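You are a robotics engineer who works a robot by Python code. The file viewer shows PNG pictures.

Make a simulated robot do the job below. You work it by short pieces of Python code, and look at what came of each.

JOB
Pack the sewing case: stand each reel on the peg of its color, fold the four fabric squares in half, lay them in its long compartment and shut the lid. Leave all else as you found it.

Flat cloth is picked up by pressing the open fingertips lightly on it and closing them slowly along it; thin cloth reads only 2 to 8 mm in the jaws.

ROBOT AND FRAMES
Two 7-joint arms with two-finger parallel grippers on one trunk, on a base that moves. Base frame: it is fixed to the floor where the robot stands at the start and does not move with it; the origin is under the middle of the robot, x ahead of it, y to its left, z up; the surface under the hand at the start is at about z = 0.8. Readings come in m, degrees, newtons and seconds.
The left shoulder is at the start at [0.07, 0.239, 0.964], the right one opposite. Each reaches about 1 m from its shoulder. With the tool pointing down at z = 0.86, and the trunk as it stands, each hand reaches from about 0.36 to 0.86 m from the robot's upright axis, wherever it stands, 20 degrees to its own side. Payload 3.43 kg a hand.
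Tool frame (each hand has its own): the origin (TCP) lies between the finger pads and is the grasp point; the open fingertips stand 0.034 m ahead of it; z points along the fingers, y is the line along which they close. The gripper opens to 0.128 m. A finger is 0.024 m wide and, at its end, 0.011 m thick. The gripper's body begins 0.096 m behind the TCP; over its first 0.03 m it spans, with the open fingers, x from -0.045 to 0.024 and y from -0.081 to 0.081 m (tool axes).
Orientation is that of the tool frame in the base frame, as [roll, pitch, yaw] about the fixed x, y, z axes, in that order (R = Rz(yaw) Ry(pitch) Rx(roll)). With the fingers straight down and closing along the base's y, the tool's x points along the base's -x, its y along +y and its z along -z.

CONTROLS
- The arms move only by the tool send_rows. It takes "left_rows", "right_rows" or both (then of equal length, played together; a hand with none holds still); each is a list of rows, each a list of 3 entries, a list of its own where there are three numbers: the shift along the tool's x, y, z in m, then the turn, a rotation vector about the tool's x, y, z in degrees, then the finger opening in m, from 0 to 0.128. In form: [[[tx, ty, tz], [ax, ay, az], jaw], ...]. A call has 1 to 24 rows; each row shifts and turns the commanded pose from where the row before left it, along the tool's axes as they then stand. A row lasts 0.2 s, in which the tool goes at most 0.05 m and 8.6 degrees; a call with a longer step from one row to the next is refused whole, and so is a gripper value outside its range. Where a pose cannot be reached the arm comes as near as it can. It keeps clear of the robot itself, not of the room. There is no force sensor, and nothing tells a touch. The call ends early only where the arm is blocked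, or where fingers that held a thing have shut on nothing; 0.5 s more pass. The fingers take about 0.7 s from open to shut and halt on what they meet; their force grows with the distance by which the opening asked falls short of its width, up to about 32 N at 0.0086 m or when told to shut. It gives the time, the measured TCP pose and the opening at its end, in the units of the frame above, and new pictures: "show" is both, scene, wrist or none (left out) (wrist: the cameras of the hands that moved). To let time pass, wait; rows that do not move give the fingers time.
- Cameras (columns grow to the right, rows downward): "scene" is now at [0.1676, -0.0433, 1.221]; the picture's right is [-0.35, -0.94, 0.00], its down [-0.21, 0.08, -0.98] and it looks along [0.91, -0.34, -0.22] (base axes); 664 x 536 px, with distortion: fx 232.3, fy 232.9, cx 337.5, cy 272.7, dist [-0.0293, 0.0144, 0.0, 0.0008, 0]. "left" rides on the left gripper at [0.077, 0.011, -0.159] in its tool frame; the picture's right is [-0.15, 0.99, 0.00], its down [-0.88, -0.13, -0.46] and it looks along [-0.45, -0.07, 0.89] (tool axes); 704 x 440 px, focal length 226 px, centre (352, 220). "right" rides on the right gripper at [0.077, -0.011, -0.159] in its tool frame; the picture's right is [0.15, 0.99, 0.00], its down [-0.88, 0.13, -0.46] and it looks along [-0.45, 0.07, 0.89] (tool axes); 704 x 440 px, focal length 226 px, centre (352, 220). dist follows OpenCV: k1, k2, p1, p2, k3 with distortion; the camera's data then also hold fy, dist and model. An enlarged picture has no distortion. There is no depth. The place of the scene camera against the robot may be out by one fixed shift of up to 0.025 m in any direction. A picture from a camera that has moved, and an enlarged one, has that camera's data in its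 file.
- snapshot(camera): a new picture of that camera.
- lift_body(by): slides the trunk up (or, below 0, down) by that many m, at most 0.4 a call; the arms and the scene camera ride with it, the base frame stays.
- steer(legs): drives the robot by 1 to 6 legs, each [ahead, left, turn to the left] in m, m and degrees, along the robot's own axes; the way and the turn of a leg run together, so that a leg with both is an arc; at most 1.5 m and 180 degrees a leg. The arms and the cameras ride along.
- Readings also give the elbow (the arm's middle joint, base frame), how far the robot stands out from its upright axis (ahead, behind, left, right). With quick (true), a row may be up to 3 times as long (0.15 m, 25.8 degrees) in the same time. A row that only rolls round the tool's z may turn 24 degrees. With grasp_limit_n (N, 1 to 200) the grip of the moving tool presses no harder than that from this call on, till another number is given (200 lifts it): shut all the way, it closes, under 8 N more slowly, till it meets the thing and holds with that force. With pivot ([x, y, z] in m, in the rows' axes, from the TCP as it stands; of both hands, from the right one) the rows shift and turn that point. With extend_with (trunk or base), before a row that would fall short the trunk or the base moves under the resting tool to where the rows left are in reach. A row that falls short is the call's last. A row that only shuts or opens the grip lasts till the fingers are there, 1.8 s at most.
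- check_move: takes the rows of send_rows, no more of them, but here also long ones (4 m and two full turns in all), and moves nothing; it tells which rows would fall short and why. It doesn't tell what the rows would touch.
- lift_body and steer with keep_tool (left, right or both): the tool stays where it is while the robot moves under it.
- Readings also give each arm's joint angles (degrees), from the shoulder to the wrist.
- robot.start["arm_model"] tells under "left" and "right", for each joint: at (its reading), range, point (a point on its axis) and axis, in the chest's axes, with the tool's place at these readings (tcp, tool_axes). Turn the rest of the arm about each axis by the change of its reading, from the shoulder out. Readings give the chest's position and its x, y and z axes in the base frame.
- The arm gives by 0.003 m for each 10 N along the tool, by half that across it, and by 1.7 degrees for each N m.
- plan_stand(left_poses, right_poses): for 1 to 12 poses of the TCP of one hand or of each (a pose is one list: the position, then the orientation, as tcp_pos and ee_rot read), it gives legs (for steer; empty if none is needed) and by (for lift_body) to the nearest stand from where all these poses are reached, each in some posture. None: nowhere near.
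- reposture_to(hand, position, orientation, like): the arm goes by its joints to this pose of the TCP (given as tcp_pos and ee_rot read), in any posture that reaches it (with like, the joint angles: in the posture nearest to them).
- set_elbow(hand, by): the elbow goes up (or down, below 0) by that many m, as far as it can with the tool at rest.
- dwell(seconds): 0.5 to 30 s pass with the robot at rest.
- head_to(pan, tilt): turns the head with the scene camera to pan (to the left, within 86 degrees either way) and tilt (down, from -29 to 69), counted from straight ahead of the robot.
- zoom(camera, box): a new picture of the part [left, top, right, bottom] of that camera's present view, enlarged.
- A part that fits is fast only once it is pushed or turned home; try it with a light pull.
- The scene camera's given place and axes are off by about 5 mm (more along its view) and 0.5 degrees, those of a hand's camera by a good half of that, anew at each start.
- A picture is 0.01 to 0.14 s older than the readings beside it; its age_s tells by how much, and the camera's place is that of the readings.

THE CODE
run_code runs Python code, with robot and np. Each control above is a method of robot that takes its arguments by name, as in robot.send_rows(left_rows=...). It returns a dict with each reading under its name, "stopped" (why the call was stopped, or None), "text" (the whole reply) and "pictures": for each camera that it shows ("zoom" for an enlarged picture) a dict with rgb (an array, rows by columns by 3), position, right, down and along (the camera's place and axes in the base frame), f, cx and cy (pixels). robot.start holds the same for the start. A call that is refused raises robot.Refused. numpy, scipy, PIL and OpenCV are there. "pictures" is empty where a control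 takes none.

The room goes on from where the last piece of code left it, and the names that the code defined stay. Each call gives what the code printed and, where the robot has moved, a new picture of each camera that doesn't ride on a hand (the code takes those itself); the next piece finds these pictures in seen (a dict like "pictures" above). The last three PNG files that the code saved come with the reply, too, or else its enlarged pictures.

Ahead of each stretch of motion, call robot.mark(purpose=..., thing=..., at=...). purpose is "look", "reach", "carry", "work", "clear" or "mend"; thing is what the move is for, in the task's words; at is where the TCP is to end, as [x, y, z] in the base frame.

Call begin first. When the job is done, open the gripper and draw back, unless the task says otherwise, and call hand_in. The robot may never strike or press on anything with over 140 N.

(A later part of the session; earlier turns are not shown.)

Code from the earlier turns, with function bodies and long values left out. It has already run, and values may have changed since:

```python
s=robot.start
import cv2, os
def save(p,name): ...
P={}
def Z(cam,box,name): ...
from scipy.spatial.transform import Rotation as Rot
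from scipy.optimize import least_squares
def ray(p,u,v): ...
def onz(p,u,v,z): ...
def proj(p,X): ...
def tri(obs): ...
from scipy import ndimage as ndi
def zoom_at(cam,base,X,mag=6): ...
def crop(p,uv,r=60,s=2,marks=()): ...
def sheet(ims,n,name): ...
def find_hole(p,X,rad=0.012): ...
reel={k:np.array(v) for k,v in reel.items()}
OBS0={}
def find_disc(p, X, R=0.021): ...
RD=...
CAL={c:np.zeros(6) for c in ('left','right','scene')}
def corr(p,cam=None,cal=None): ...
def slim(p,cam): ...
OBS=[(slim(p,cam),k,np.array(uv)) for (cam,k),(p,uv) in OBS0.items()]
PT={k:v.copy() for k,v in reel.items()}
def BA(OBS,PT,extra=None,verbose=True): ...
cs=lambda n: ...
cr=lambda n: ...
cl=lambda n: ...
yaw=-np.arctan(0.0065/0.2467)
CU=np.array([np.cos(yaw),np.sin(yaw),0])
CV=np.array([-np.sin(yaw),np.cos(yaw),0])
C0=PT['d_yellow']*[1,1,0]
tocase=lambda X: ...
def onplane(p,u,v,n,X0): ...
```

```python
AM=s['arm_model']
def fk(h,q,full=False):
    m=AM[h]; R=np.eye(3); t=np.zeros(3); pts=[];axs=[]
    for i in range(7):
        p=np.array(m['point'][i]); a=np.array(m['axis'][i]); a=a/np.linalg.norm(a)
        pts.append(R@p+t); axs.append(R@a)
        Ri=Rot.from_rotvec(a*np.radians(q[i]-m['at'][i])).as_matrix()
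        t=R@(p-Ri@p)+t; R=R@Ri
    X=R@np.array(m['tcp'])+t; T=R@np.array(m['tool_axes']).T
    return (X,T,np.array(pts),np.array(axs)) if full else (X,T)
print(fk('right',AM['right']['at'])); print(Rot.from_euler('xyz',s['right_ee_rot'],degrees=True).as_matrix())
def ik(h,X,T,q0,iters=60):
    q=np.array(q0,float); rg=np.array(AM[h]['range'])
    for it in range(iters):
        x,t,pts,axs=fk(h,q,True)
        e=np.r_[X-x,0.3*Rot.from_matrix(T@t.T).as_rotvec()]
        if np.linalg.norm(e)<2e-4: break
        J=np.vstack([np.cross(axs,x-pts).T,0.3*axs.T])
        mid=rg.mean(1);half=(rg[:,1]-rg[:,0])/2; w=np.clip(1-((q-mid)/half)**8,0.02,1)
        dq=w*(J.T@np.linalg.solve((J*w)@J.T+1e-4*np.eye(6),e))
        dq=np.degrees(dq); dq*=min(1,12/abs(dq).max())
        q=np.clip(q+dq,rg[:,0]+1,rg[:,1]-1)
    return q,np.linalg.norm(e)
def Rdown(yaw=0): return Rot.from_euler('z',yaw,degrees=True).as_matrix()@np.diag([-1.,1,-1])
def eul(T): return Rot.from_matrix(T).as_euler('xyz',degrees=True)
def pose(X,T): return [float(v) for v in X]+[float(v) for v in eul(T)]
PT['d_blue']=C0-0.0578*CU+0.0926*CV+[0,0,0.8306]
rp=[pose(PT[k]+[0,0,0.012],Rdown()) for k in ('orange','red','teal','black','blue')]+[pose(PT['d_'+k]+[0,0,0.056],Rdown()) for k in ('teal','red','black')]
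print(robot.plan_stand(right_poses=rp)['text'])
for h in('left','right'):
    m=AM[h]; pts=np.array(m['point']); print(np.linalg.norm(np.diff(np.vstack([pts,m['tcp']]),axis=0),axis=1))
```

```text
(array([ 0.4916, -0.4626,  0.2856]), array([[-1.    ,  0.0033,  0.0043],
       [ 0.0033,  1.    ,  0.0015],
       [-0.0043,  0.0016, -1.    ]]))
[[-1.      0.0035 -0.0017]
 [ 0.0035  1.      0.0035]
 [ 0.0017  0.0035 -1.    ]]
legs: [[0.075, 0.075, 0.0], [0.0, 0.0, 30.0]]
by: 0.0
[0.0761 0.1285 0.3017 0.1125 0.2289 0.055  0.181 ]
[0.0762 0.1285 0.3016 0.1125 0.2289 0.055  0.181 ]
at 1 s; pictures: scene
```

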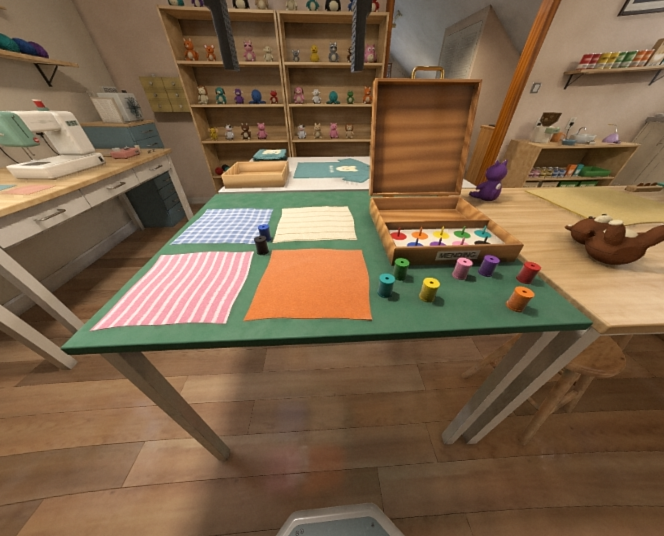

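```python
print('legs',onz(cs('s1'),227,458,0),onz(cs('s1'),447,442,0),'base front',onz(cs('s1'),335,503,0.28), onz(cl('h0left'),330,66,0.28))
print('table',[onz(cs('s1'),*q,0.8) for q in [(63,348),(592,322),(218,193)]])
def Rtilt(yaw,tilt): # tilt>0: fingers point forward (+x)
    return Rot.from_euler('y',-tilt,degrees=True).as_matrix()@Rdown(yaw)
def margin(h,q):
    rg=np.array(AM[h]['range']); m=np.minimum(q-rg[:,0],rg[:,1]-q); return int(m.argmin())+1,round(float(m.min()))
def simpath(h,q,stand,X0,T0,X1,T1,n=12):
    off=np.array([stand[0],stand[1],stand[2]]); rv=Rot.from_matrix(T1@T0.T).as_rotvec(); worst=0
    for t in np.linspace(0,1,n+1)[1:]:
        q,e=ik(h,X0+(X1-X0)*t-off,Rot.from_rotvec(rv*t).as_matrix()@T0,q); worst=max(worst,e)
    return q,worst
def simseq(h,stand,seq):
    q=np.array(AM[h]['at']); X,T=fk(h,q); X=X+stand
    for nm,X1,T1 in seq:
        X1=np.array(X1,float); q,e=simpath(h,q,stand,X,T,X1,T1); X,T=X1,T1
        print(' ',h,nm.ljust(9),q.round(0),'err',round(e*1000,1),margin(h,q),'elbow',(fk(h,q,True)[2][3]+stand).round(2))
for stand in ([0.18,-0.12,0.964],[0.18,-0.12,1.08]):
    stand=np.array(stand); print(stand)
    T=Rdown(90)
    seq=[]
    for k in ('red','orange','yellow','teal','green'):
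        seq+=[(k,PT[k]+[0,0,0.012],T),('peg',PT['d_'+k]+[0,0,0.09],T)]
    seq+=[('orangeC',[0.6,-0.09,0.834],T),('lay0',[0.915,-0.455,0.98],Rtilt(90,30)),('lay1',[0.79,-0.455,0.85],Rtilt(90,40)),('cream',[0.91,-0.10,0.834],T),('pink',[0.61,0.2,0.834],T)]
    simseq('right',stand,seq)
    seq=[]
    for k in ('black','blue'):
        seq+=[(k,PT[k]+[0,0,0.012],T),('peg',PT['d_'+k]+[0,0,0.09],T)]
    seq+=[('orangeC',[0.6,0.12,0.834],T),('lay0',[0.915,-0.235,0.98],Rtilt(90,30)),('lay1',[0.79,-0.235,0.85],Rtilt(90,40)),('cream',[0.91,0.11,0.834],T),('pink',[0.61,0.41,0.834],T)]
    simseq('left',stand,seq)
```

```text
legs [0.475 0.415 0.   ] [ 0.4532 -0.489   0.    ] base front [ 0.2779 -0.0052  0.28  ] [ 0.2974 -0.0346  0.28  ]
table [array([0.4477, 0.4538, 0.8   ]), array([ 0.4242, -0.521 ,  0.8   ]), array([1.2239, 0.4341, 0.8   ])]
[ 0.18  -0.12   0.964]
  right red       [158. -10. 146. 137.  37.  36.  29.] err 0.2 (3, 1) elbow [ 0.43 -0.3   1.35]
  right peg       [150. -22. 146. 106.  52.  70.  58.] err 179.5 (2, 1) elbow [ 0.47 -0.21  1.3 ]
  right orange    [165. -22. 146. 143.  49.  40.  20.] err 173.0 (2, 1) elbow [ 0.37 -0.21  1.35]
  right peg       [149. -22. 146. 107.  48.  67.  55.] err 121.4 (2, 1) elbow [ 0.47 -0.21  1.3 ]
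  right yellow    [166. -22. 146. 143.  65.  60.  33.] err 221.6 (2, 1) elbow [ 0.37 -0.21  1.35]
  right peg       [148. -22. 146. 106.  44.  65.  51.] err 209.3 (2, 1) elbow [ 0.48 -0.21  1.3 ]
  right teal      [167. -22. 146. 143.  71.  70.  41.] err 315.5 (2, 1) elbow [ 0.36 -0.21  1.35]
  right peg       [147. -16. 144. 104.  36.  60.  45.] err 284.1 (3, 3) elbow [ 0.5  -0.26  1.3 ]
  right green     [159. -22. 146. 136.  68.  64.  42.] err 257.6 (2, 1) elbow [ 0.41 -0.21  1.33]
  right peg       [147. -22. 146. 106.  40.  62.  47.] err 235.7 (2, 1) elbow [ 0.49 -0.21  1.29]
  right orangeC   [159. -22. 146. 137.  77.  68.  47.] err 363.7 (2, 1) elbow [ 0.42 -0.21  1.33]
  right lay0      [142. -14. 144.  88.  58.  47.  40.] err 329.0 (3, 3) elbow [ 0.53 -0.27  1.28]
  right lay1      [141. -17. 146. 127. 118.  43. -26.] err 0.1 (3, 1) elbow [ 0.53 -0.25  1.27]
  right cream     [122. -22. 146.  59.  47.  75.  87.] err 194.8 (2, 1) elbow [ 0.6  -0.21  1.16]
  right pink      [166. -22. 146. 139.  96.  82.  62.] err 679.0 (2, 1) elbow [ 0.37 -0.21  1.35]
  left black     [ 141.   36. -146.  110.  -55.   63.  -45.] err 0.1 (3, 1) elbow [0.49 0.36 1.23]
  left peg       [114. -22. -90.  51. -66.  95. -10.] err 72.3 (2, 1) elbow [ 0.6  -0.07  1.12]
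  left blue      [107.  45. -97.  96. -77.  94. -39.] err 0.1 (6, 21) elbow [0.56 0.4  1.06]
  left peg       [114.  -0. -90.  89. -66.  90.  -1.] err 0.0 (2, 23) elbow [0.64 0.09 1.14]
  left orangeC   [110.  54. -95. 134. -73.  90. -10.] err 0.0 (4, 10) elbow [0.51 0.45 1.06]
  left lay0      [114.  -4. -94.  62. -94.  84. -24.] err 0.0 (2, 19) elbow [0.64 0.06 1.14]
  left lay1      [ 111.    1. -103.  103. -111.   82.   16.] err 0.0 (2, 24) elbow [0.65 0.09 1.11]
  left cream     [ 104.   28. -101.   68.  -77.   91.  -51.] err 0.0 (6, 24) elbow [0.63 0.3  1.06]
  left pink      [ 118.   85. -103.  114.  -82.  103.  -60.] err 0.0 (6, 12) elbow [0.31 0.54 0.99]
[ 0.18 -0.12  1.08]
  right red       [138.  -9. 146. 140.  78.  29.  -8.] err 0.1 (3, 1) elbow [ 0.55 -0.31  1.38]
  right peg       [140. -22. 146. 114.  63.  57.  50.] err 205.0 (2, 1) elbow [ 0.53 -0.21  1.37]
  right orange    [141. -22. 146. 143.  95.  38. -20.] err 196.9 (2, 1) elbow [ 0.52 -0.21  1.38]
  right peg       [139. -22. 146. 113.  60.  55.  46.] err 141.6 (2, 1) elbow [ 0.53 -0.21  1.37]
  right yellow    [145. -22. 146. 143.  94.  49.  10.] err 257.2 (2, 1) elbow [ 0.5  -0.21  1.4 ]
  right peg       [138. -22. 146. 113.  56.  53.  42.] err 235.4 (2, 1) elbow [ 0.54 -0.21  1.36]
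  right teal      [147. -22. 146. 143.  96.  55.  22.] err 348.8 (2, 1) elbow [ 0.49 -0.21  1.41]
  right peg       [135. -16. 144. 110.  50.  49.  33.] err 312.2 (3, 3) elbow [ 0.56 -0.26  1.36]
  right green     [142. -22. 146. 142.  90.  53.  28.] err 290.3 (2, 1) elbow [ 0.52 -0.21  1.38]
  right peg       [137. -22. 146. 112.  53.  51.  37.] err 265.3 (2, 1) elbow [ 0.54 -0.21  1.36]
  right orangeC   [140. -22. 146. 143.  99.  57.  36.] err 409.6 (2, 1) elbow [ 0.52 -0.21  1.38]
  right lay0      [133. -15. 144.  95.  77.  40.  23.] err 371.5 (3, 3) elbow [ 0.57 -0.26  1.35]
  right lay1      [124. -18. 145. 127. 137.  52. -39.] err 0.2 (3, 2) elbow [ 0.6  -0.24  1.29]
  right cream     [114. -22. 146.  64.  49.  63.  85.] err 217.5 (2, 1) elbow [ 0.63 -0.21  1.22]
  right pink      [149. -22. 146. 143. 114.  67.  52.] err 740.0 (2, 1) elbow [ 0.47 -0.21  1.42]
  left black     [ 129.   37. -146.  113.  -69.   53.  -36.] err 0.2 (3, 1) elbow [0.54 0.36 1.28]
  left peg       [100. -22. -90.  59. -80.  91.  -4.] err 57.1 (2, 1) elbow [ 0.63 -0.07  1.15]
  left blue      [ 95.  46. -95.  99. -87.  87. -37.] err 0.0 (6, 28) elbow [0.57 0.41 1.1 ]
  left peg       [100.   0. -90.  95. -80.  89.   5.] err 0.0 (2, 23) elbow [0.67 0.09 1.16]
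  left orangeC   [ 94.  54. -98. 137. -91.  85.  -8.] err 0.0 (4, 7) elbow [0.52 0.45 1.1 ]
  left lay0      [ 103.   -2.  -94.   71. -105.   82.  -16.] err 0.0 (2, 21) elbow [0.66 0.08 1.17]
  left lay1      [  96.    0. -105.  103. -126.   86.   19.] err 0.0 (2, 23) elbow [0.67 0.09 1.12]
  left cream     [  94.   30. -100.   71.  -84.   84.  -49.] err 0.0 (6, 31) elbow [0.63 0.3  1.1 ]
  left pink      [ 101.   87. -103.  117.  -91.   88.  -61.] err 0.0 (6, 27) elbow [0.3  0.55 1.08]
at 1 s; pictures: none, as the robot has not moved
```

```python
ST={}
def upd(r):
    for h in('left','right'):
        if h+'_tcp_pos' in r:
            ST[h]=dict(X=np.array(r[h+'_tcp_pos'],float),T=Rot.from_euler('xyz',r[h+'_ee_rot'],degrees=True).as_matrix(),w=r[h+'_width'],q=r[h+'_joint angles'],jaw=ST.get(h,{}).get('jaw',0.128))
    ST['r']=r
upd(s)
def dense(X0,T0,j0,wps):
    # wps: list of (X,T,jaw,blend radius); returns finely sampled path with rounded corners
    Xs=[np.array(X0,float)]+[np.array(w[0],float) for w in wps]; Ts=[T0]+[w[1] for w in wps]; Js=[j0]+[w[2] for w in wps]
    n=len(Xs)-1; L=[np.linalg.norm(Xs[i+1]-Xs[i]) for i in range(n)]
    def at(s_):
        i=min(int(s_),n-1); t=s_-i
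        return Xs[i]+(Xs[i+1]-Xs[i])*t
    S=np.linspace(0,n,n*200+1); X=np.array([at(v) for v in S])
    for i in range(1,n):
        b=wps[i-1][3] if len(wps[i-1])>3 else 0
        if b>0 and L[i-1]>1e-4 and L[i]>1e-4:
            a0=min(b/L[i-1],0.5 if i>1 else 0.9);a1=min(b/L[i],0.5 if i<n-1 else 0.9)
            A,B,Cc=at(i-a0),Xs[i],at(i+a1); m=(S>=i-a0)&(S<=i+a1)
            t=np.where(S[m]<i,0.5*(S[m]-(i-a0))/a0,0.5+0.5*(S[m]-i)/a1)[:,None]
            X[m]=(1-t)**2*A+2*t*(1-t)*B+t*t*Cc
    from scipy.spatial.transform import Slerp
    Rr=Slerp(np.arange(n+1),Rot.from_matrix(np.array(Ts)))(S)
    return S,X,Rr,np.interp(S,np.arange(n+1),Js)
def plan(paths,v=0.045,w=8.2,ease=(1.0,1.5),vseg=None):
    # paths: {hand: wps}, the same number of waypoints for both hands; returns rows for each
    D={h:dense(ST[h]['X'],ST[h]['T'],ST[h]['jaw'],wp) for h,wp in paths.items()}
    S=next(iter(D.values()))[0]; c=np.zeros(len(S)-1)
    vv=np.full(len(c),v) if vseg is None else np.array([vseg[min(int(x),len(vseg)-1)] for x in (S[1:]+S[:-1])/2])
    for h,(S,X,Rr,J) in D.items():
        c=np.maximum(c,np.linalg.norm(np.diff(X,axis=0),axis=1)/vv)
        c=np.maximum(c,np.degrees((Rr[:-1].inv()*Rr[1:]).magnitude())/w)
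    c=np.maximum(c,1e-6); cum=np.r_[0,np.cumsum(c)]; tot=cum[-1]
    sp=np.ones(len(c)); mid=(cum[1:]+cum[:-1])/2
    if ease[0]>0: sp=np.minimum(sp,np.sqrt(np.clip(mid/ease[0],0.15,1)))
    if ease[1]>0: sp=np.minimum(sp,np.sqrt(np.clip((tot-mid)/ease[1],0.1,1)))
    tt=np.r_[0,np.cumsum(c/sp)]; N=max(1,int(np.ceil(tt[-1]-0.05)))
    si=np.interp(np.linspace(0,tt[-1],N+1),tt,S); out={}
    from scipy.spatial.transform import Slerp
    for h,(S,X,Rr,J) in D.items():
        Xi=np.stack([np.interp(si,S,X[:,k]) for k in range(3)],1); Ri=Slerp(S,Rr)(np.clip(si,S[0],S[-1])); Ji=np.interp(si,S,J)
        rows=[]
        for k in range(N):
            d=Ri[k].inv().apply(Xi[k+1]-Xi[k]); a=np.degrees((Ri[k].inv()*Ri[k+1]).as_rotvec())
            rows.append([[float(x) for x in d],[float(x) for x in a],float(round(Ji[k+1],4))])
        out[h]=rows
    return out
def state(r=None):
    r=r or ST['r']
    for h in('left','right'): print(h,r[h+'_tcp_pos'],r[h+'_ee_rot'],'w',r[h+'_width'],r[h+'_joint angles'],'elb',r[h+'_elbow'])
    print('t',r['clock'],'stopped',r['stopped'],'base',r.get('robot x, y, heading'),'chest',r.get('chest position'))
def send(rows,show='none',**kw):
    N=len(next(iter(rows.values()))); nch=-(-N//24); sz=-(-N//nch)
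    for i in range(0,N,sz):
        a={h+'_rows':rw[i:i+sz] for h,rw in rows.items()}
        r=robot.send_rows(**a,**({'show':show} if (i+sz>=N and show!='none') else {}),**kw); upd(r)
        for h,rw in rows.items(): ST[h]['jaw']=rw[min(i+sz,N)-1][2]
        if r['stopped']: print('STOPPED',r['text']); raise RuntimeError('stopped')
    return r
def chk(rows):
    a={}
    for h,rw in rows.items():
        if len(rw)>24:  # merge pairs
            m=[]
            k=-(-len(rw)//24)
            for i in range(0,len(rw),k):
                d=np.zeros(3);Rr=Rot.identity()
                for x in rw[i:i+k]: d=d+Rr.apply(x[0]); Rr=Rr*Rot.from_rotvec(np.radians(x[1]))
                m.append([d.tolist(),np.degrees(Rr.as_rotvec()).tolist(),x[2]])
            rw=m
        a[h+'_rows']=rw
    t=robot.check_move(**a)['text']; print(t); return t
YAW=178.5; TR=Rdown(YAW)
def first_paths():
    out={}
    for h,k in(('right','orange'),('left','black')):
        X0=ST[h]['X'];X1=PT[k]+[0,0,0.10]
        out[h]=[((X0+X1)/2,Rdown(90),0.09,0),(X1,TR,0.052,0)]
    return out
rows=plan(first_paths(),w=8.5,ease=(0.3,0.5)); print(len(rows['right'])); chk(rows)
seq=first_paths()['right']
for k in ('orange','red','teal'):
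    seq+=[(PT[k]+[0,0,0.012],TR,0.05),(PT[k]+[0,0,0.10],TR,0.05),(PT['d_'+k]+[0,0,0.11],TR,0.05),(PT['d_'+k]+[0,0,0.054],TR,0.05),(PT['d_'+k]+[0,0,0.11],TR,0.05)]
chk(plan({'right':seq}))
```

```text
22
every row is in reach
right hand would fall short: row 18, 19, 20, 21, 22 (row 18: the arm would meet the robot's body; short by 0.044 m and 0.0 degrees; another posture of the arm reaches the last pose; with extend_with the robot looks for a place from which the rows are in reach)
at 1 s; pictures: scene
```

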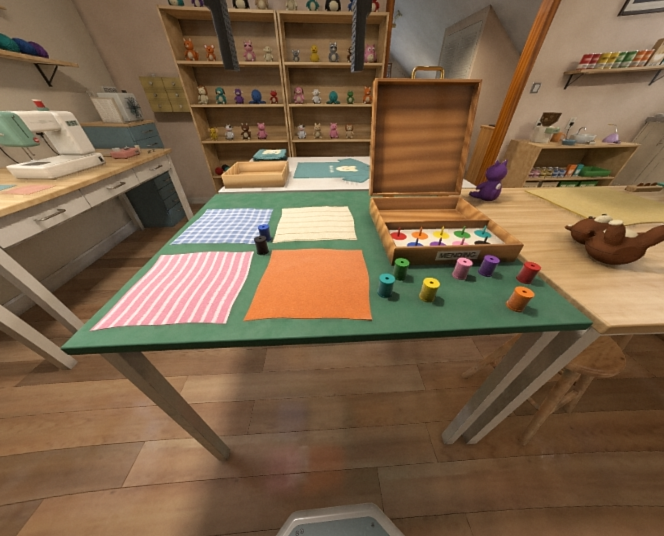

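```python
rows=plan(first_paths(),w=8.5,ease=(0.3,0.5))
robot.mark(purpose='reach',thing='orange reel (right hand), black reel (left hand)',at=(PT['orange']+[0,0,0.10]).round(4).tolist())
r=send(rows,show='wrist'); state()
for c in('left','right'):
    P['h1'+c]=r['pictures'][c]; P['h1'+c]['cam']=c; save(r['pictures'][c],'h1'+c+'.png')
print(r['text'])
```

```text
left [0.7267, 0.1588, 0.9434] [179.8, 0.1, -1.4] w 0.0508 [123.6, 15.7, -124.7, 61.4, -50.4, 86.6, 33.0] elb [0.43, 0.33, 1.18]
right [0.4745, -0.3973, 0.9433] [179.7, 0.2, -1.6] w 0.0508 [153.8, -13.3, 137.8, 113.1, 31.5, 58.7, -52.1] elb [0.278, -0.162, 1.331]
t 7.3 stopped None base [-0.0023, -0.0003, -0.1] chest [0.0039, 0.0001, 0.9633]
clock: 7.3
left_tcp_pos: [0.7267, 0.1588, 0.9434]
left_ee_rot: [179.8, 0.1, -1.4]
left_width: 0.0508
left_joint angles: [123.6, 15.7, -124.7, 61.4, -50.4, 86.6, 33.0]
left_elbow: [0.43, 0.33, 1.18]
right_tcp_pos: [0.4745, -0.3973, 0.9433]
right_ee_rot: [179.7, 0.2, -1.6]
right_width: 0.0508
right_joint angles: [153.8, -13.3, 137.8, 113.1, 31.5, 58.7, -52.1]
right_elbow: [0.278, -0.162, 1.331]
left joints allow a turn about the tool's z of: [210.0, -150.0]
right joints allow a turn about the tool's z of: [10.0, -130.0]
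trunk travel left (down, up): [-0.444, 0.496]
robot x, y, heading: [-0.0023, -0.0003, -0.1]
stands out: [0.83, 0.3, 0.42, 0.46]
chest position: [0.0039, 0.0001, 0.9633]
chest axes: [[1.0, 0.0001, -0.004], [-0.0001, 1.0, -0.0001], [0.004, 0.0001, 1.0]]
head pan, tilt: [-5.0, 38.1]
at 7 s; pictures: scene, h1left.png, h1right.png
```

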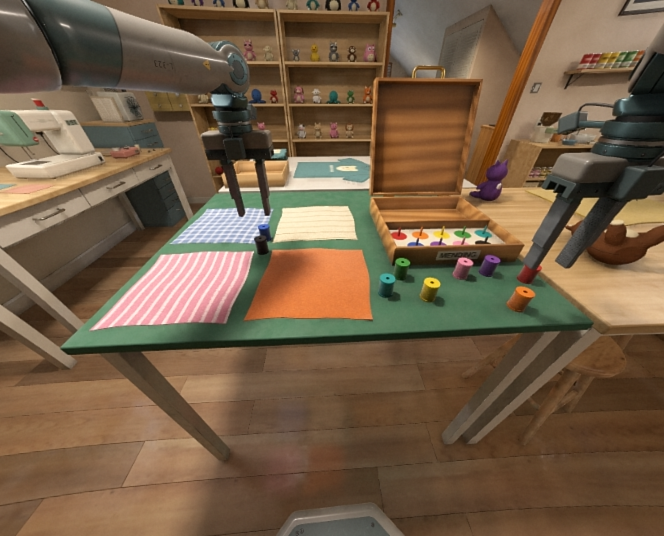

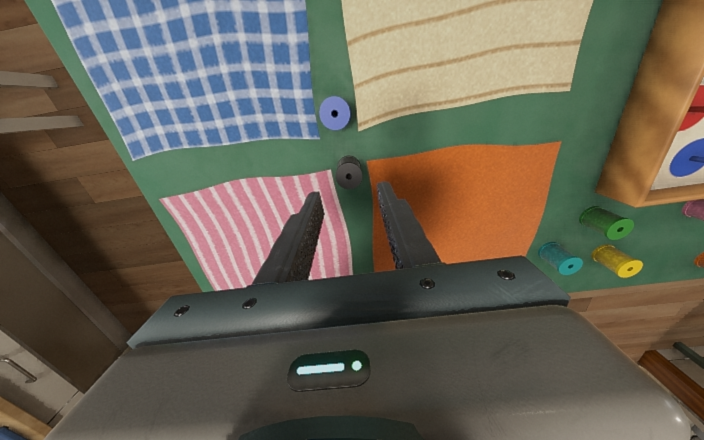

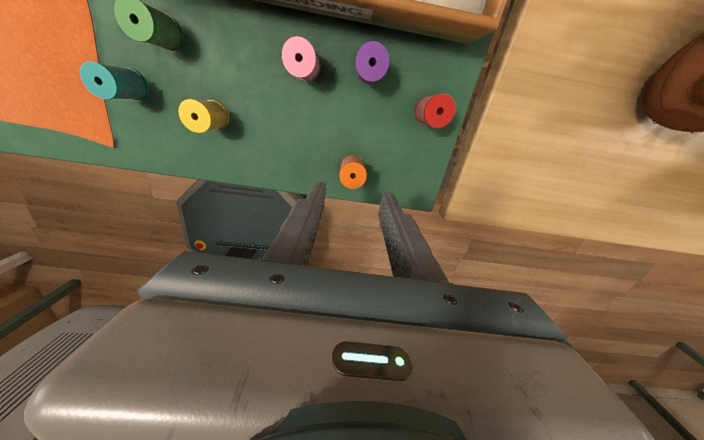

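```python
VIEW={}
for p,k,uv in OBS: p['view']=p['cam']+'0'
def corr(p,cam=None,cal=None,vw=None):
    cal=cal or CAL; cam=cam or p['cam']; vw=VIEW if vw is None else vw
    if '_R' not in p:
        Rm=np.stack([p['right'],p['down'],p['along']],1); U,_,Vt=np.linalg.svd(Rm); p['_R']=U@Vt
    Rm=p['_R']; e=cal[cam]+vw.get(p.get('view'),0); q=dict(p)
    q['position']=np.array(p['position'])+Rm@e[3:]+(cal['shift'] if cam=='scene' else 0)
    R2=Rm@cv2.Rodrigues(e[:3].astype(float))[0]
    q['right'],q['down'],q['along']=R2[:,0],R2[:,1],R2[:,2]; q.pop('_R')
    return q
for n in P:
    if n.startswith('zs1') or n in('s1','zsBL','zsBR','zsTop'): P[n]['view']='scene0'
    if n.startswith('zr0') or n=='h0right': P[n]['view']='right0'
    if n.startswith('zl') or n=='h0left': P[n]['view']='left0'
def BA(verbose=True):
    names=sorted({k for _,k,_ in OBS}); idx={k:i for i,k in enumerate(names)}; views=sorted({p['view'] for p,_,_ in OBS}); nv=len(views)
    x0=np.concatenate([CAL['left'],CAL['right'],CAL['scene'],CAL['shift'],[0.843,0.828]]+[VIEW.get(v,np.zeros(6)) for v in views]+[PT[k] for k in names])
    def un(x): return {'left':x[0:6],'right':x[6:12],'scene':x[12:18],'shift':x[18:21]},x[21:23],dict(zip(views,x[23:23+6*nv].reshape(-1,6))),x[23+6*nv:].reshape(-1,3)
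    G={}
    for p,k,uv in OBS: G.setdefault(p['view'],[]).append((p,idx[k],[(uv[0]-p['cx'])/p['f'],(uv[1]-p['cy'])/p['f']]))
    G={v:(g[0][0],np.array([a[1] for a in g]),np.array([a[2] for a in g])) for v,g in G.items()}
    isr=np.array([k in reel for k in names]); isd=np.array([k.startswith('d_') for k in names])
    def res(x):
        cal,zz,vw,X=un(x); r=[]
        for v,(p,ii,xy) in G.items():
            q=corr(p,cal=cal,vw=vw); D=X[ii]-q['position']; d=D@q['along']
            r+=[(D@q['right']-xy[:,0]*d)/0.0002,(D@q['down']-xy[:,1]*d)/0.0002]
        for c in ('left','right'): r+=[cal[c][:3]/np.radians(0.3),cal[c][3:]/0.003]
        r+=[cal['scene'][:3]/np.radians(0.5),cal['scene'][3:]/0.005,cal['shift']/0.015]
        for v in views: r+=[vw[v][:3]/np.radians(0.1),vw[v][3:]/0.0006]
        r+=[(X[isr,2]-zz[0])/0.0002,(X[isd,2]-zz[1])/0.0002]
        return np.concatenate(r)
    f=least_squares(res,x0,x_scale=0.001,loss='soft_l1',f_scale=2)
    cal,zz,vw,X=un(f.x)
    for c in cal: CAL[c]=cal[c].copy()
    for v in vw: VIEW[v]=vw[v].copy()
    for k in names: PT[k]=X[idx[k]].copy()
    if verbose:
        for c in ('left','right','scene'): print(c,np.degrees(CAL[c][:3]),CAL[c][3:]*1000)
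        print('shift',CAL['shift']*1000,'z',zz,'rms mm',np.sqrt(np.mean(f.fun[:2*len(OBS)]**2))*0.2,'max',abs(f.fun[:2*len(OBS)]).max()*0.2)
        for v in views[-8:]: print(' ',v,np.degrees(VIEW[v][:3]).round(2),(VIEW[v][3:]*1000).round(1))
def observe(cam,view,keys,basep=None,add=True,name='obs.png'):
    basep=basep or robot.snapshot(camera=cam)['pictures'][cam]; basep['cam']=cam; ims=[]; out={}
    for k in keys:
        bp=corr(basep); d=(PT[k]-bp['position'])@bp['along']
        p=zoom_at(cam,bp,PT[k],mag=min(6,max(2.5,d*14))); p['view']=view; q=corr(p)
        if k.startswith('d_'):
            c,Rf,n=find_disc(q,PT[k],0.023); uv=proj(q,c)
            if n<30 or abs(Rf-0.0229)>0.0007: print('skip',k,n,Rf); continue
            ims.append(crop(p,uv,100,1,[uv]+[proj(q,c+Rf*np.array([np.cos(a),np.sin(a),0])) for a in np.arange(0,6.28,1.047)]))
        else:
            uv,dd=find_hole(q,PT[k],0.006); ims.append(crop(p,uv,100,1,[uv])); c=onz(q,*uv,PT[k][2])
        out[k]=c; print(k,c,'diff mm',((c-PT[k])*1000).round(1))
        if add: OBS.append((slim(p,cam),k,np.array(uv)))
    if ims: sheet(ims,5,name)
    return out
observe('right','right1',['orange','red','purple','pink','yellow','teal','green'],P['h1right'],name='o1.png')
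observe('left','left1',['black','blue','green','teal','yellow'],P['h1left'],name='o2.png')
BA()
for k,v in PT.items(): print(k,v)
for k in ('orange','teal'):
    chk(plan({'right':[(PT[k]+[0,0,0.10],TR,0.05),(PT[k]+[0,0,0.012],TR,0.05),(PT[k]+[0,0,0.10],TR,0.05),(PT['d_'+k]+[0,0,0.11],TR,0.05),(PT['d_'+k]+[0,0,0.054],TR,0.05)]}))
```

```text
orange [ 0.4802 -0.399   0.8423] diff mm [ 4.6 -1.2  0. ]
red [ 0.5594 -0.4798  0.8424] diff mm [ 3.9 -0.5  0. ]
purple [ 0.5923 -0.4032  0.8423] diff mm [ 3.7 -1.4  0. ]
pink [ 0.5869 -0.3336  0.8424] diff mm [ 3.8 -1.9  0. ]
yellow [ 0.5221 -0.2264  0.8423] diff mm [ 4.2 -1.8  0. ]
teal [ 0.5431 -0.1386  0.8424] diff mm [ 4.2 -1.7  0. ]
green [ 0.5967 -0.1881  0.8423] diff mm [ 4.  -2.2  0. ]
black [0.7268 0.1623 0.8423] diff mm [-1.2  5.2  0. ]
blue [0.7953 0.1647 0.8424] diff mm [-1.2  5.1  0. ]
green [ 0.592  -0.1807  0.8423] diff mm [-0.7  5.2  0. ]
teal [ 0.538  -0.1317  0.8424] diff mm [-0.8  5.3  0. ]
yellow [ 0.5172 -0.2194  0.8423] diff mm [-0.7  5.2  0. ]
left [-0.0272  0.0267 -0.0157] [1.4368 0.044  0.8105]
right [ 0.2866  0.3255 -0.6373] [-1.7569  1.1353 -0.8992]
scene [ 0.0833 -0.1369 -0.3933] [-1.0197  0.7618  1.8479]
shift [  9.868    8.6965 -18.0854] z [0.8398 0.828 ] rms mm 0.04455503813262312 max 0.14017121099690194
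  left0 [-0.02 -0.   -0.01] [-0.1  0.2 -0.2]
  left1 [0.01 0.   0.01] [ 0.1 -0.2  0.2]
  right0 [ 0.05 -0.08 -0.06] [ 0.1  0.  -0.2]
  right1 [-0.02  0.13  0.01] [-0.2  0.   0.2]
  scene0 [ 0.   -0.01 -0.01] [-0.  0.  0.]
orange [ 0.4769 -0.3986  0.8397]
red [ 0.5576 -0.4801  0.8398]
purple [ 0.5905 -0.4021  0.8397]
pink [ 0.5846 -0.3317  0.8397]
yellow [ 0.5185 -0.2242  0.8398]
teal [ 0.5391 -0.1359  0.8398]
green [ 0.5935 -0.185   0.8398]
black [0.7275 0.1602 0.8398]
blue [0.7963 0.1629 0.8398]
d_black [ 0.6715 -0.4348  0.828 ]
d_pink [ 0.6727 -0.3728  0.828 ]
d_purple [ 0.674  -0.3108  0.828 ]
d_teal [ 0.7288 -0.4669  0.828 ]
d_green [ 0.7301 -0.4049  0.8279]
d_yellow [ 0.7313 -0.343   0.828 ]
d_orange [ 0.7327 -0.2809  0.828 ]
d_red [ 0.734 -0.219  0.828]
d_blue [ 0.6738 -0.2496  0.8306]
every row is in reach
right hand would fall short: row 3, 4, 5, 6, 7, 8, 9, 20 (row 3: the arm would meet the robot's body; short by 0.039 m and 0.0 degrees; another posture of the arm reaches the last pose; with extend_with the robot looks for a place from which the rows are in reach)
at 7 s; pictures: scene, o1.png, o2.png
```

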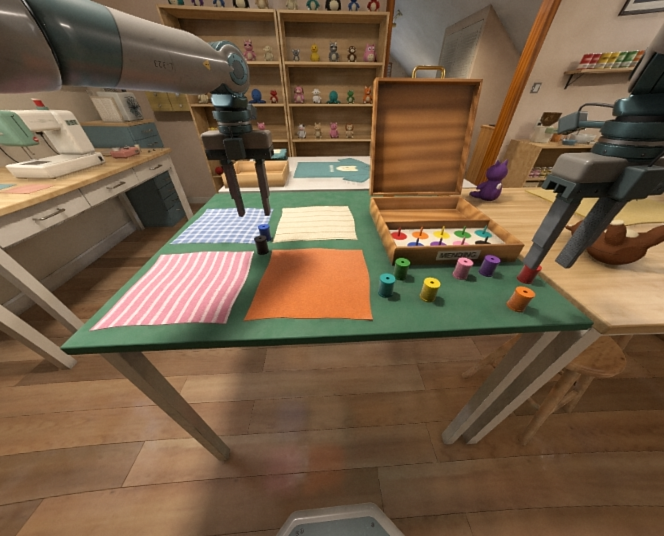

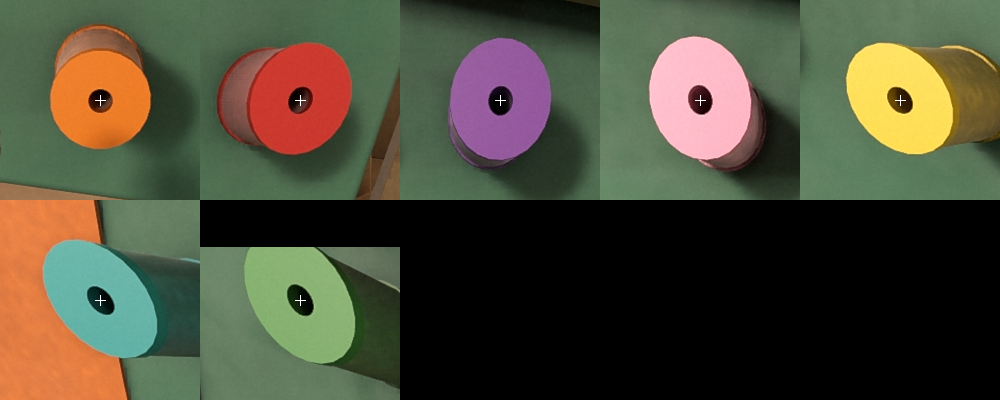

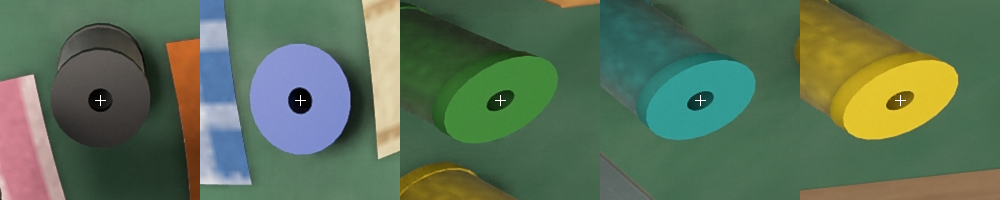

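```python
yaw=-np.arctan2(PT['d_red'][0]-PT['d_teal'][0],PT['d_red'][1]-PT['d_teal'][1]); print(np.degrees(yaw))
CU=np.array([np.cos(yaw),np.sin(yaw),0]); CV=np.array([-np.sin(yaw),np.cos(yaw),0]); C0=PT['d_yellow']*[1,1,0]
PT['d_blue']=PT['d_purple']+0.062*CV
GZ=0.017; TR=Rdown(178.7)
def jawrow(h,j,n=1,**kw): return send({h:[[[0,0,0],[0,0,0],j]]*n},**kw)
def inhand(h,k,ztool=GZ,name='ih.png'):
    # the held reel's hole in the tool frame
    bp=robot.snapshot(camera=h)['pictures'][h]; bp['cam']=h; X,T=ST[h]['X'],ST[h]['T']
    G=X+T[:,2]*ztool; p=zoom_at(h,corr(bp),G,3); q=corr(p); uv,dd=find_hole(q,G,0.006)
    H=onplane(q,*uv,T[:,2],G); crop(p,uv,200,1,[uv,proj(q,G)]).save(name)
    return T.T@(H-X),H
k='orange'
robot.mark(purpose='reach',thing='orange reel',at=(PT[k]+[0,0,GZ]).round(4).tolist())
send(plan({'right':[(PT[k]+[0,0,0.06],TR,0.052,0.02),(PT[k]+[0,0,GZ],TR,0.052)]},v=0.035)); state()
jawrow('right',0.027); state()
print(inhand('right',k,ST['right']['X'][2]-PT[k][2]))
```

```text
-1.206997181719432
left [0.7268, 0.1586, 0.9435] [179.8, 0.1, -1.5] w 0.0508 [123.6, 15.7, -124.7, 61.4, -50.4, 86.7, 33.0] elb [0.43, 0.33, 1.18]
right [0.4767, -0.3981, 0.8568] [-179.9, 0.0, -1.2] w 0.0508 [146.8, -10.9, 140.3, 118.9, 40.3, 47.3, -59.6] elb [0.324, -0.179, 1.305]
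t 8.9 stopped None base [-0.0023, -0.0003, -0.1] chest [0.0041, -0.0, 0.9633]
left [0.7269, 0.1585, 0.9436] [179.8, 0.1, -1.5] w 0.0508 [123.6, 15.7, -124.7, 61.4, -50.4, 86.7, 33.0] elb [0.43, 0.329, 1.18]
right [0.4766, -0.3981, 0.8568] [-179.9, 0.1, -1.2] w 0.0304 [146.7, -11.0, 140.3, 118.9, 40.3, 47.3, -59.6] elb [0.324, -0.178, 1.305]
t 9.4 stopped None base [-0.0023, -0.0003, -0.1] chest [0.0041, -0.0, 0.9634]
(array([-0.0009, -0.0007,  0.0171]), array([ 0.4757, -0.3973,  0.8397]))
at 9 s; pictures: scene, ih.png
```

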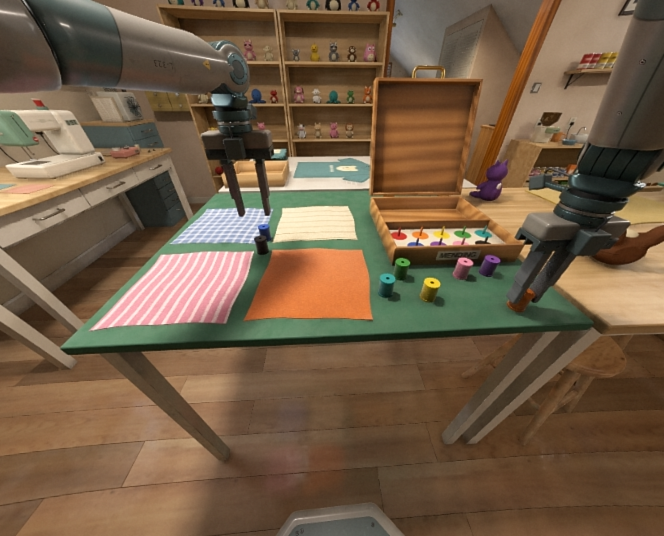

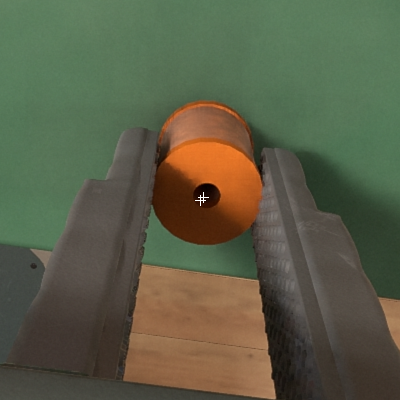

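```python
def fit_circle(p,X,R,win=0.003,T=np.eye(3),fixR=False,tol=0.0003):
    img=ndi.gaussian_filter(np.asarray(p['rgb']).astype(float),(0.7,0.7,0)); img=np.log(img+12)
    c=np.array(X,float); e1,e2=T[:,0],T[:,1]; Rf=R
    for it,wn in enumerate((win,win*0.5,min(win*0.3,0.0007))):
        pts=[]; rs=np.linspace(max(Rf-wn,0.0005),Rf+wn,41)
        for a in np.linspace(0,2*np.pi,90,endpoint=False):
            d=np.cos(a)*e1+np.sin(a)*e2; uv=proj(p,c+np.outer(rs,d))
            if uv.min()<1 or uv[:,0].max()>img.shape[1]-2 or uv[:,1].max()>img.shape[0]-2: continue
            col=np.stack([ndi.map_coordinates(img[...,i],[uv[:,1],uv[:,0]],order=1) for i in range(3)],1)
            col=np.exp(col*0.7)
            g=ndi.gaussian_filter1d(np.linalg.norm(np.gradient(col,axis=0),axis=1),1.5); i=g.argmax()
            if 0<i<len(g)-1: pts.append(np.array([np.cos(a),np.sin(a)])*rs[i])
        pts=np.array(pts)
        # RANSAC-like grid start, then robust fit
        gx=np.linspace(-wn,wn,31); G=np.stack(np.meshgrid(gx,gx),-1).reshape(-1,2)
        sc=np.exp(-((np.linalg.norm(pts[None]-G[:,None],axis=2)-Rf)/tol)**2/2).sum(1); g0=G[sc.argmax()]
        f=least_squares(lambda q:np.r_[np.hypot(*(pts-q[:2]).T)-q[2],(q[2]-R)*(20 if fixR else 1)],[g0[0],g0[1],Rf],loss='cauchy',f_scale=tol*0.6)
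        c=c+f.x[0]*e1+f.x[1]*e2; Rf=f.x[2]
    return c,Rf,int((abs(f.fun)<tol).sum())
def ring(q,c,R,T=np.eye(3)): return [proj(q,c)]+[proj(q,c+R*(np.cos(a)*T[:,0]+np.sin(a)*T[:,1])) for a in np.arange(0,6.28,1.047)]
def inhand(h,ztool=GZ,name='ih.png'):
    bp=robot.snapshot(camera=h)['pictures'][h]; bp['cam']=h; X,T=ST[h]['X'],ST[h]['T']
    G=X+T[:,2]*ztool; p=zoom_at(h,corr(bp),G,3); q=corr(p)
    c,Rf,n=fit_circle(q,G,0.016,0.004,T); c2,R2,n2=fit_circle(q,c,0.0038,0.0015,T)
    im=crop(p,proj(q,G),100,2,ring(q,c,Rf,T)+ring(q,c2,R2,T)[:1]); im.save(name)
    print('in hand rim',(T.T@(c-X)*1000).round(1),round(Rf*1000,2),n,' hole',(T.T@(c2-X)*1000).round(1),round(R2*1000,2),n2)
    return c,im
print(inhand('right')[0])
k='orange'; D=PT['d_'+k]; X=ST['right']['X']
ZC=0.948; ZH=0.925
robot.mark(purpose='carry',thing='orange reel',at=[round(D[0],4),round(D[1],4),0.886])
send(plan({'right':[([X[0],X[1],ZC],TR,0.027,0.05),([D[0],D[1],ZC],TR,0.027,0.03),([D[0],D[1],ZH],TR,0.027)]})); state()
bp=robot.snapshot(camera='right')['pictures']['right']; save(bp,'w.png')
H,_=inhand('right')
o=observe('right','right2',['d_red','d_yellow','d_green','d_teal','d_black','d_pink','d_blue'],bp,name='o1.png')
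print(H)
```

```text
in hand rim [ 0.9  0.8 17. ] 15.9 76  hole [ 0.8  0.8 17. ] 3.87 91
[ 0.4775 -0.3989  0.8398]
left [0.7268, 0.1589, 0.9437] [179.8, 0.1, -1.5] w 0.0508 [123.7, 15.8, -124.7, 61.7, -50.4, 86.6, 33.1] elb [0.429, 0.33, 1.181]
right [0.7333, -0.2816, 0.9267] [-179.7, -0.2, -1.4] w 0.0304 [126.7, -15.8, 136.4, 62.8, 43.3, 80.8, -26.8] elb [0.42, -0.144, 1.195]
t 12.0 stopped None base [-0.0023, -0.0003, -0.1] chest [0.0048, 0.0003, 0.9636]
in hand rim [ 1.2  0.7 17. ] 15.87 77  hole [ 1.1  0.7 17. ] 3.89 91
d_red [ 0.7343 -0.2195  0.828 ] diff mm [ 0.3 -0.5  0. ]
d_yellow [ 0.7318 -0.3433  0.828 ] diff mm [ 0.5 -0.3  0. ]
d_green [ 0.7306 -0.4051  0.8279] diff mm [ 0.5 -0.2  0. ]
d_teal [ 0.7293 -0.4667  0.828 ] diff mm [0.5 0.2 0. ]
d_black [ 0.672  -0.4348  0.828 ] diff mm [ 0.6 -0.1  0. ]
d_pink [ 0.6732 -0.3731  0.828 ] diff mm [ 0.5 -0.3  0. ]
skip d_blue 25 0.022981068292349815
[ 0.7346 -0.2823  0.9097]
at 12 s; pictures: scene, w.png, ih.png, o1.png
```

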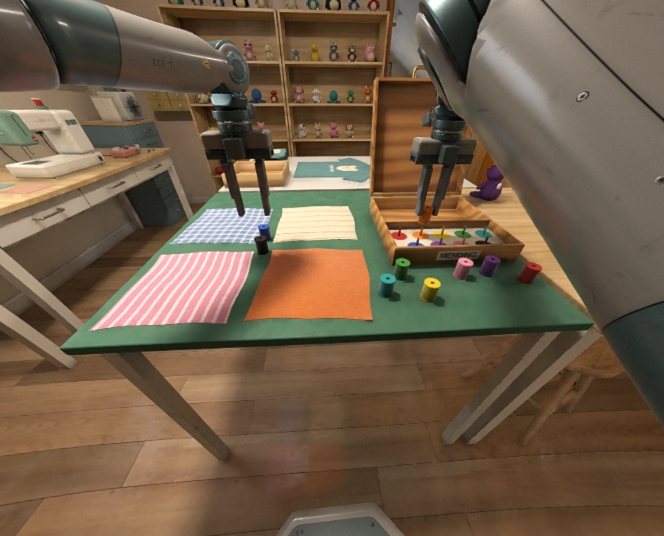

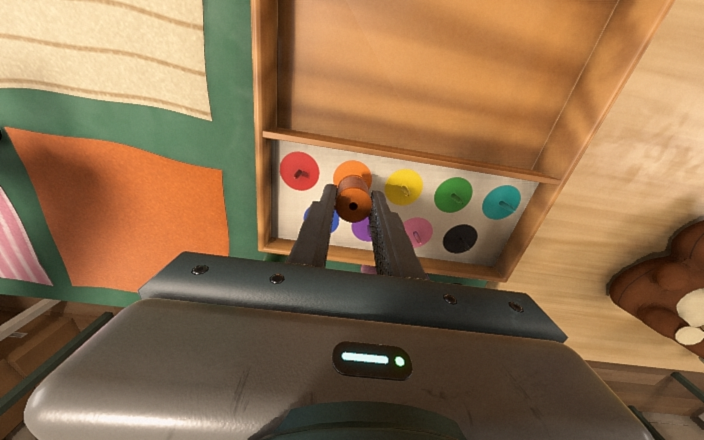

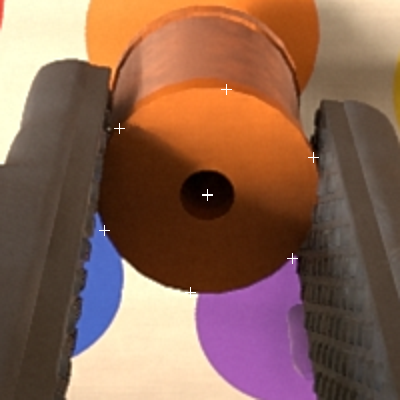

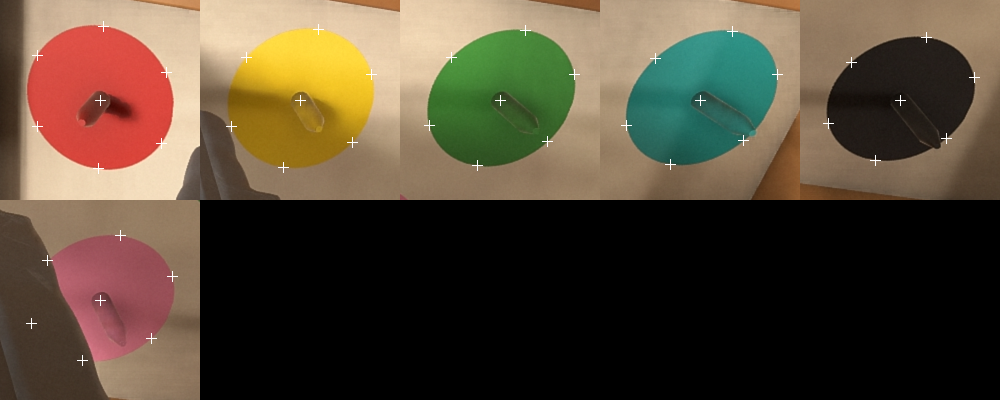

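```python
def lower_on(h,H,Dxy,T=None,zend=0.8858):
    X=ST[h]['X']; T=TR if T is None else T
    off=ST[h]['T'].T@(H-X); off[2]=0.057   # the hole's lower mouth in the tool frame
    tgt=np.r_[Dxy[:2],0]-(T@off)*[1,1,0]
    j=ST[h]['jaw']
    send(plan({h:[([tgt[0],tgt[1],0.917],T,j,0.0),([tgt[0],tgt[1],zend],T,j)]},vseg=[0.008,0.012],ease=(0,0.5)))
    print('target',tgt[:2],zend,'got',ST[h]['X'])
lower_on('right',H,(o['d_red']+o['d_yellow'])/2); state()
H,_=inhand('right')
bp=robot.snapshot(camera='scene')['pictures']['scene']; bp['cam']='scene'
save(zoom_at('scene',corr(bp),PT['d_orange']+[0,0,0.02],6),'z.png')
```

```text
target [ 0.7319 -0.2806] 0.8858 got [ 0.7314 -0.2808  0.8869]
left [0.7267, 0.1588, 0.9437] [179.8, 0.1, -1.5] w 0.0508 [123.7, 15.8, -124.7, 61.6, -50.4, 86.6, 33.1] elb [0.429, 0.33, 1.181]
right [0.7314, -0.2808, 0.8869] [179.7, -0.2, -1.3] w 0.0304 [124.7, -17.2, 136.8, 66.8, 44.8, 76.2, -28.6] elb [0.425, -0.134, 1.182]
t 13.5 stopped None base [-0.0023, -0.0003, -0.1] chest [0.0047, 0.0004, 0.9637]
in hand rim [ 1.   0.7 17. ] 15.9 80  hole [ 0.9  0.6 17. ] 3.88 91
at 14 s; pictures: scene, ih.png, z.png
```

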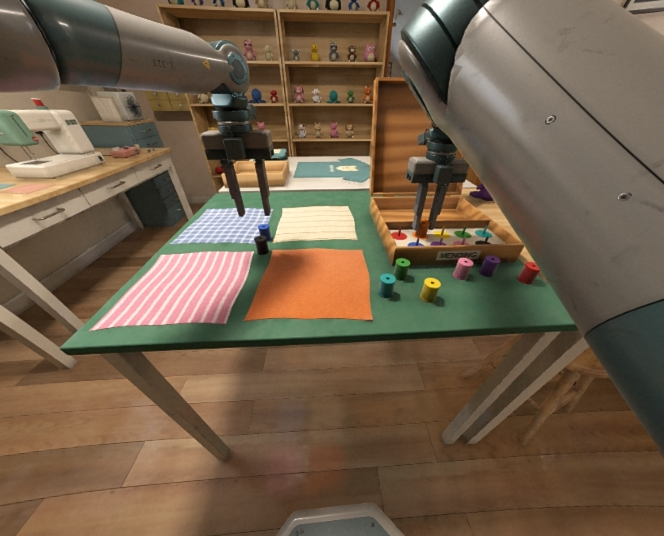

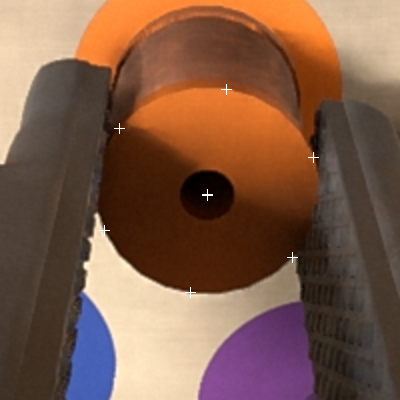

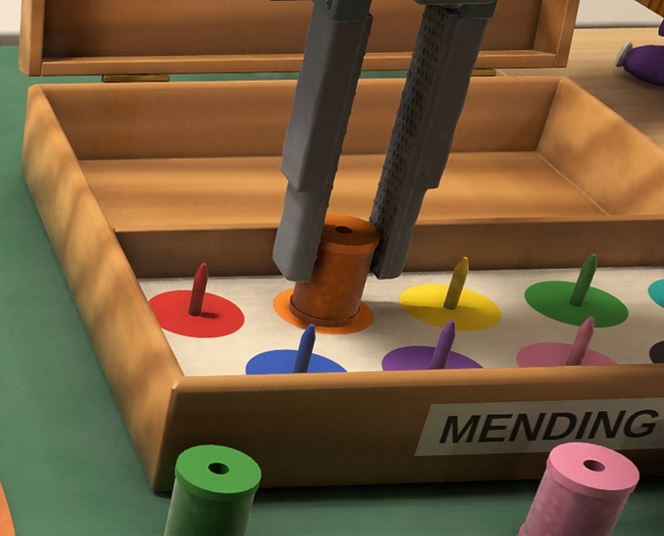

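```python
def cyc(k,X):
    R_=PT[k];D=PT['d_'+k]
    return [([X[0],X[1],0.925],TR,0.04,0),([R_[0],R_[1],0.925],TR,0.05,0),(R_+[0,0,GZ],TR,0.05,0),([R_[0],R_[1],ZC],TR,0.03,0),([D[0],D[1],ZC],TR,0.03,0),([D[0],D[1],0.886],TR,0.03,0)]
for k in ('red','purple','pink','yellow','green','teal'):
    print(k,end=': '); chk(plan({'right':cyc(k,ST['right']['X'])},ease=(0,0)))
```

```text
red: every row is in reach
purple: every row is in reach
pink: every row is in reach
yellow: right hand would fall short: row 3, 4, 5, 6, 7, 8, 13, 14, 15, 16 (row 3: the arm would meet the robot's body; short by 0.042 m and 0.0 degrees; another posture of the arm reaches the last pose; with extend_with the robot looks for a place from which the rows are in reach)
green: right hand would fall short: row 2, 3, 4, 5, 13, 14, 15 (row 2: the arm would meet the robot's body; short by 0.008 m and 0.0 degrees; another posture of the arm reaches the last pose; with extend_with the robot looks for a place from which the rows are in reach)
teal: right hand would fall short: row 2, 3, 4, 5, 6, 7, 14, 15, 16, 17, 18, 19 (row 2: the arm would meet the robot's body; short by 0.011 m and 0.0 degrees; another posture of the arm reaches the last pose; with extend_with the robot looks for a place from which the rows are in reach)
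at 14 s; pictures: scene
```

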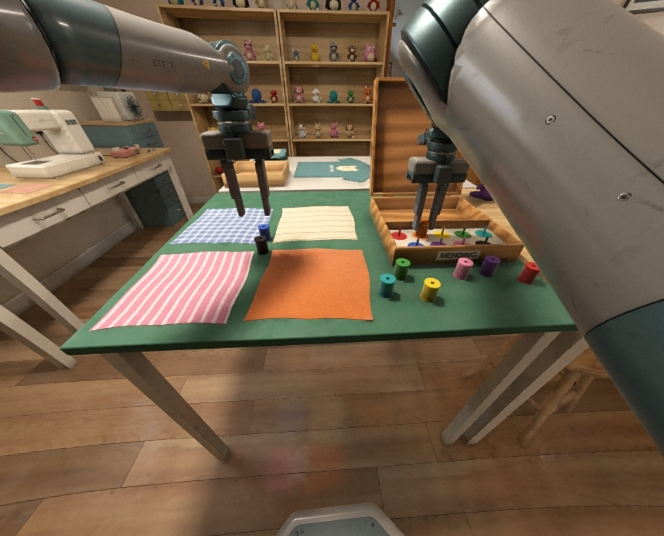

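```python
def chest():
    r=ST['r']; return np.array(r['chest position']),np.array(r['chest axes']).T
def fkw(h,q):
    c,A=chest(); x,t,pts,_=fk(h,q,True); return c+A@x,A@t,c+pts@A.T
def ikq3(h,X,T,q0,q3,ch=None):
    c,A=ch or chest(); Xc=A.T@(np.array(X)-c); Tc=A.T@T; rg=np.array(AM[h]['range'],float); fr=[0,1,3,4,5,6]
    def res(y):
        q=np.insert(y,2,q3); x,t=fk(h,q); return np.r_[x-Xc,0.3*Rot.from_matrix(Tc@t.T).as_rotvec()]
    f=least_squares(res,np.clip(np.array(q0,float)[fr],rg[fr,0]+1,rg[fr,1]-1),bounds=(rg[fr,0],rg[fr,1]),x_scale=50)
    return np.insert(f.x,2,q3),np.linalg.norm(f.fun)
print(fkw('right',ST['right']['q'])[0],ST['right']['X'])
for k,X in [('red',PT['red']+[0,0,0.11]),('teal',PT['teal']+[0,0,GZ]),('dteal',PT['d_teal']+[0,0,0.12]),('dred',PT['d_red']+[0,0,0.06])]:
    q=ST['right']['q']
    for q3 in (135,120,105,90):
        q,e=ikq3('right',X,TR,q,q3); print(k,q.round(0),round(e*1000,1),fkw('right',q)[2][3].round(2))
    q=[130,40,120,100,60,80,0]
    for q3 in (135,120,105,90):
        q,e=ikq3('right',X,TR,q,q3); print(' B',k,q.round(0),round(e*1000,1),fkw('right',q)[2][3].round(2))
```

```text
[ 0.7287 -0.2797  0.8894] [ 0.7314 -0.2808  0.8869]
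red [144.  -2. 135.  91.  29.  66. -49.] 0.0 [ 0.34 -0.24  1.3 ]
red [135.  -9. 120.  91.  44.  74. -62.] 0.0 [ 0.39 -0.2   1.25]
red [125. -13. 105.  91.  56.  85. -70.] 0.0 [ 0.42 -0.17  1.2 ]
red [115. -15.  90.  91.  66.  96. -76.] 0.0 [ 0.46 -0.16  1.14]
 B red [144.  -2. 135.  91.  29.  66. -49.] 0.0 [ 0.34 -0.24  1.3 ]
 B red [135.  -9. 120.  91.  44.  74. -62.] 0.0 [ 0.39 -0.2   1.25]
 B red [125. -13. 105.  91.  56.  85. -70.] 0.0 [ 0.42 -0.17  1.2 ]
 B red [115. -15.  90.  91.  66.  96. -76.] 0.0 [ 0.46 -0.16  1.14]
teal [131. -23. 135.  94.  56.  83. -48.] 153.0 [ 0.39 -0.09  1.21]
teal [119. -23. 120.  78.  62. 100. -44.] 186.6 [ 0.44 -0.1   1.14]
teal [109. -23. 105.  61.  70. 113. -35.] 201.6 [ 0.46 -0.1   1.08]
teal [101. -23.  90.  59.  82. 115. -35.] 209.9 [ 0.47 -0.1   1.04]
 B teal [131. -23. 135.  94.  56.  83. -48.] 153.0 [ 0.39 -0.09  1.21]
 B teal [119. -23. 120.  78.  62. 100. -44.] 186.6 [ 0.44 -0.1   1.14]
 B teal [109. -23. 105.  61.  70. 113. -35.] 201.6 [ 0.46 -0.1   1.08]
 B teal [101. -23.  90.  59.  82. 115. -35.] 209.9 [ 0.47 -0.1   1.04]
dteal [124.   4. 135.  46.  34.  86. -33.] 0.0 [ 0.44 -0.29  1.18]
dteal [119.   1. 120.  46.  49.  91. -38.] 0.0 [ 0.45 -0.27  1.16]
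dteal [114.  -1. 105.  46.  63.  97. -42.] 0.0 [ 0.47 -0.26  1.13]
dteal [109.  -2.  90.  46.  77. 103. -45.] 0.0 [ 0.48 -0.26  1.1 ]
 B dteal [124.   4. 135.  46.  34.  86. -33.] 0.0 [ 0.44 -0.29  1.18]
 B dteal [119.   1. 120.  46.  49.  91. -38.] 0.0 [ 0.45 -0.27  1.16]
 B dteal [114.  -1. 105.  46.  63.  97. -42.] 0.0 [ 0.47 -0.26  1.13]
 B dteal [109.  -2.  90.  46.  77. 103. -45.] 0.0 [ 0.48 -0.26  1.1 ]
dred [123. -23. 135.  65.  49.  79. -25.] 0.0 [ 0.42 -0.09  1.17]
dred [116. -23. 120.  58.  60.  90. -27.] 18.5 [ 0.44 -0.1   1.13]
dred [109. -23. 105.  53.  71.  98. -28.] 28.4 [ 0.46 -0.1   1.09]
dred [103. -23.  90.  52.  83. 105. -28.] 31.3 [ 0.47 -0.1   1.06]
 B dred [123. -23. 135.  65.  49.  79. -25.] 0.0 [ 0.42 -0.09  1.17]
 B dred [116. -23. 120.  58.  60.  90. -27.] 18.5 [ 0.44 -0.1   1.13]
 B dred [109. -23. 105.  53.  71.  98. -28.] 28.4 [ 0.46 -0.1   1.09]
 B dred [103. -23.  90.  52.  83. 105. -28.] 31.3 [ 0.47 -0.1   1.06]
at 14 s; pictures: none, as the robot has not moved
```

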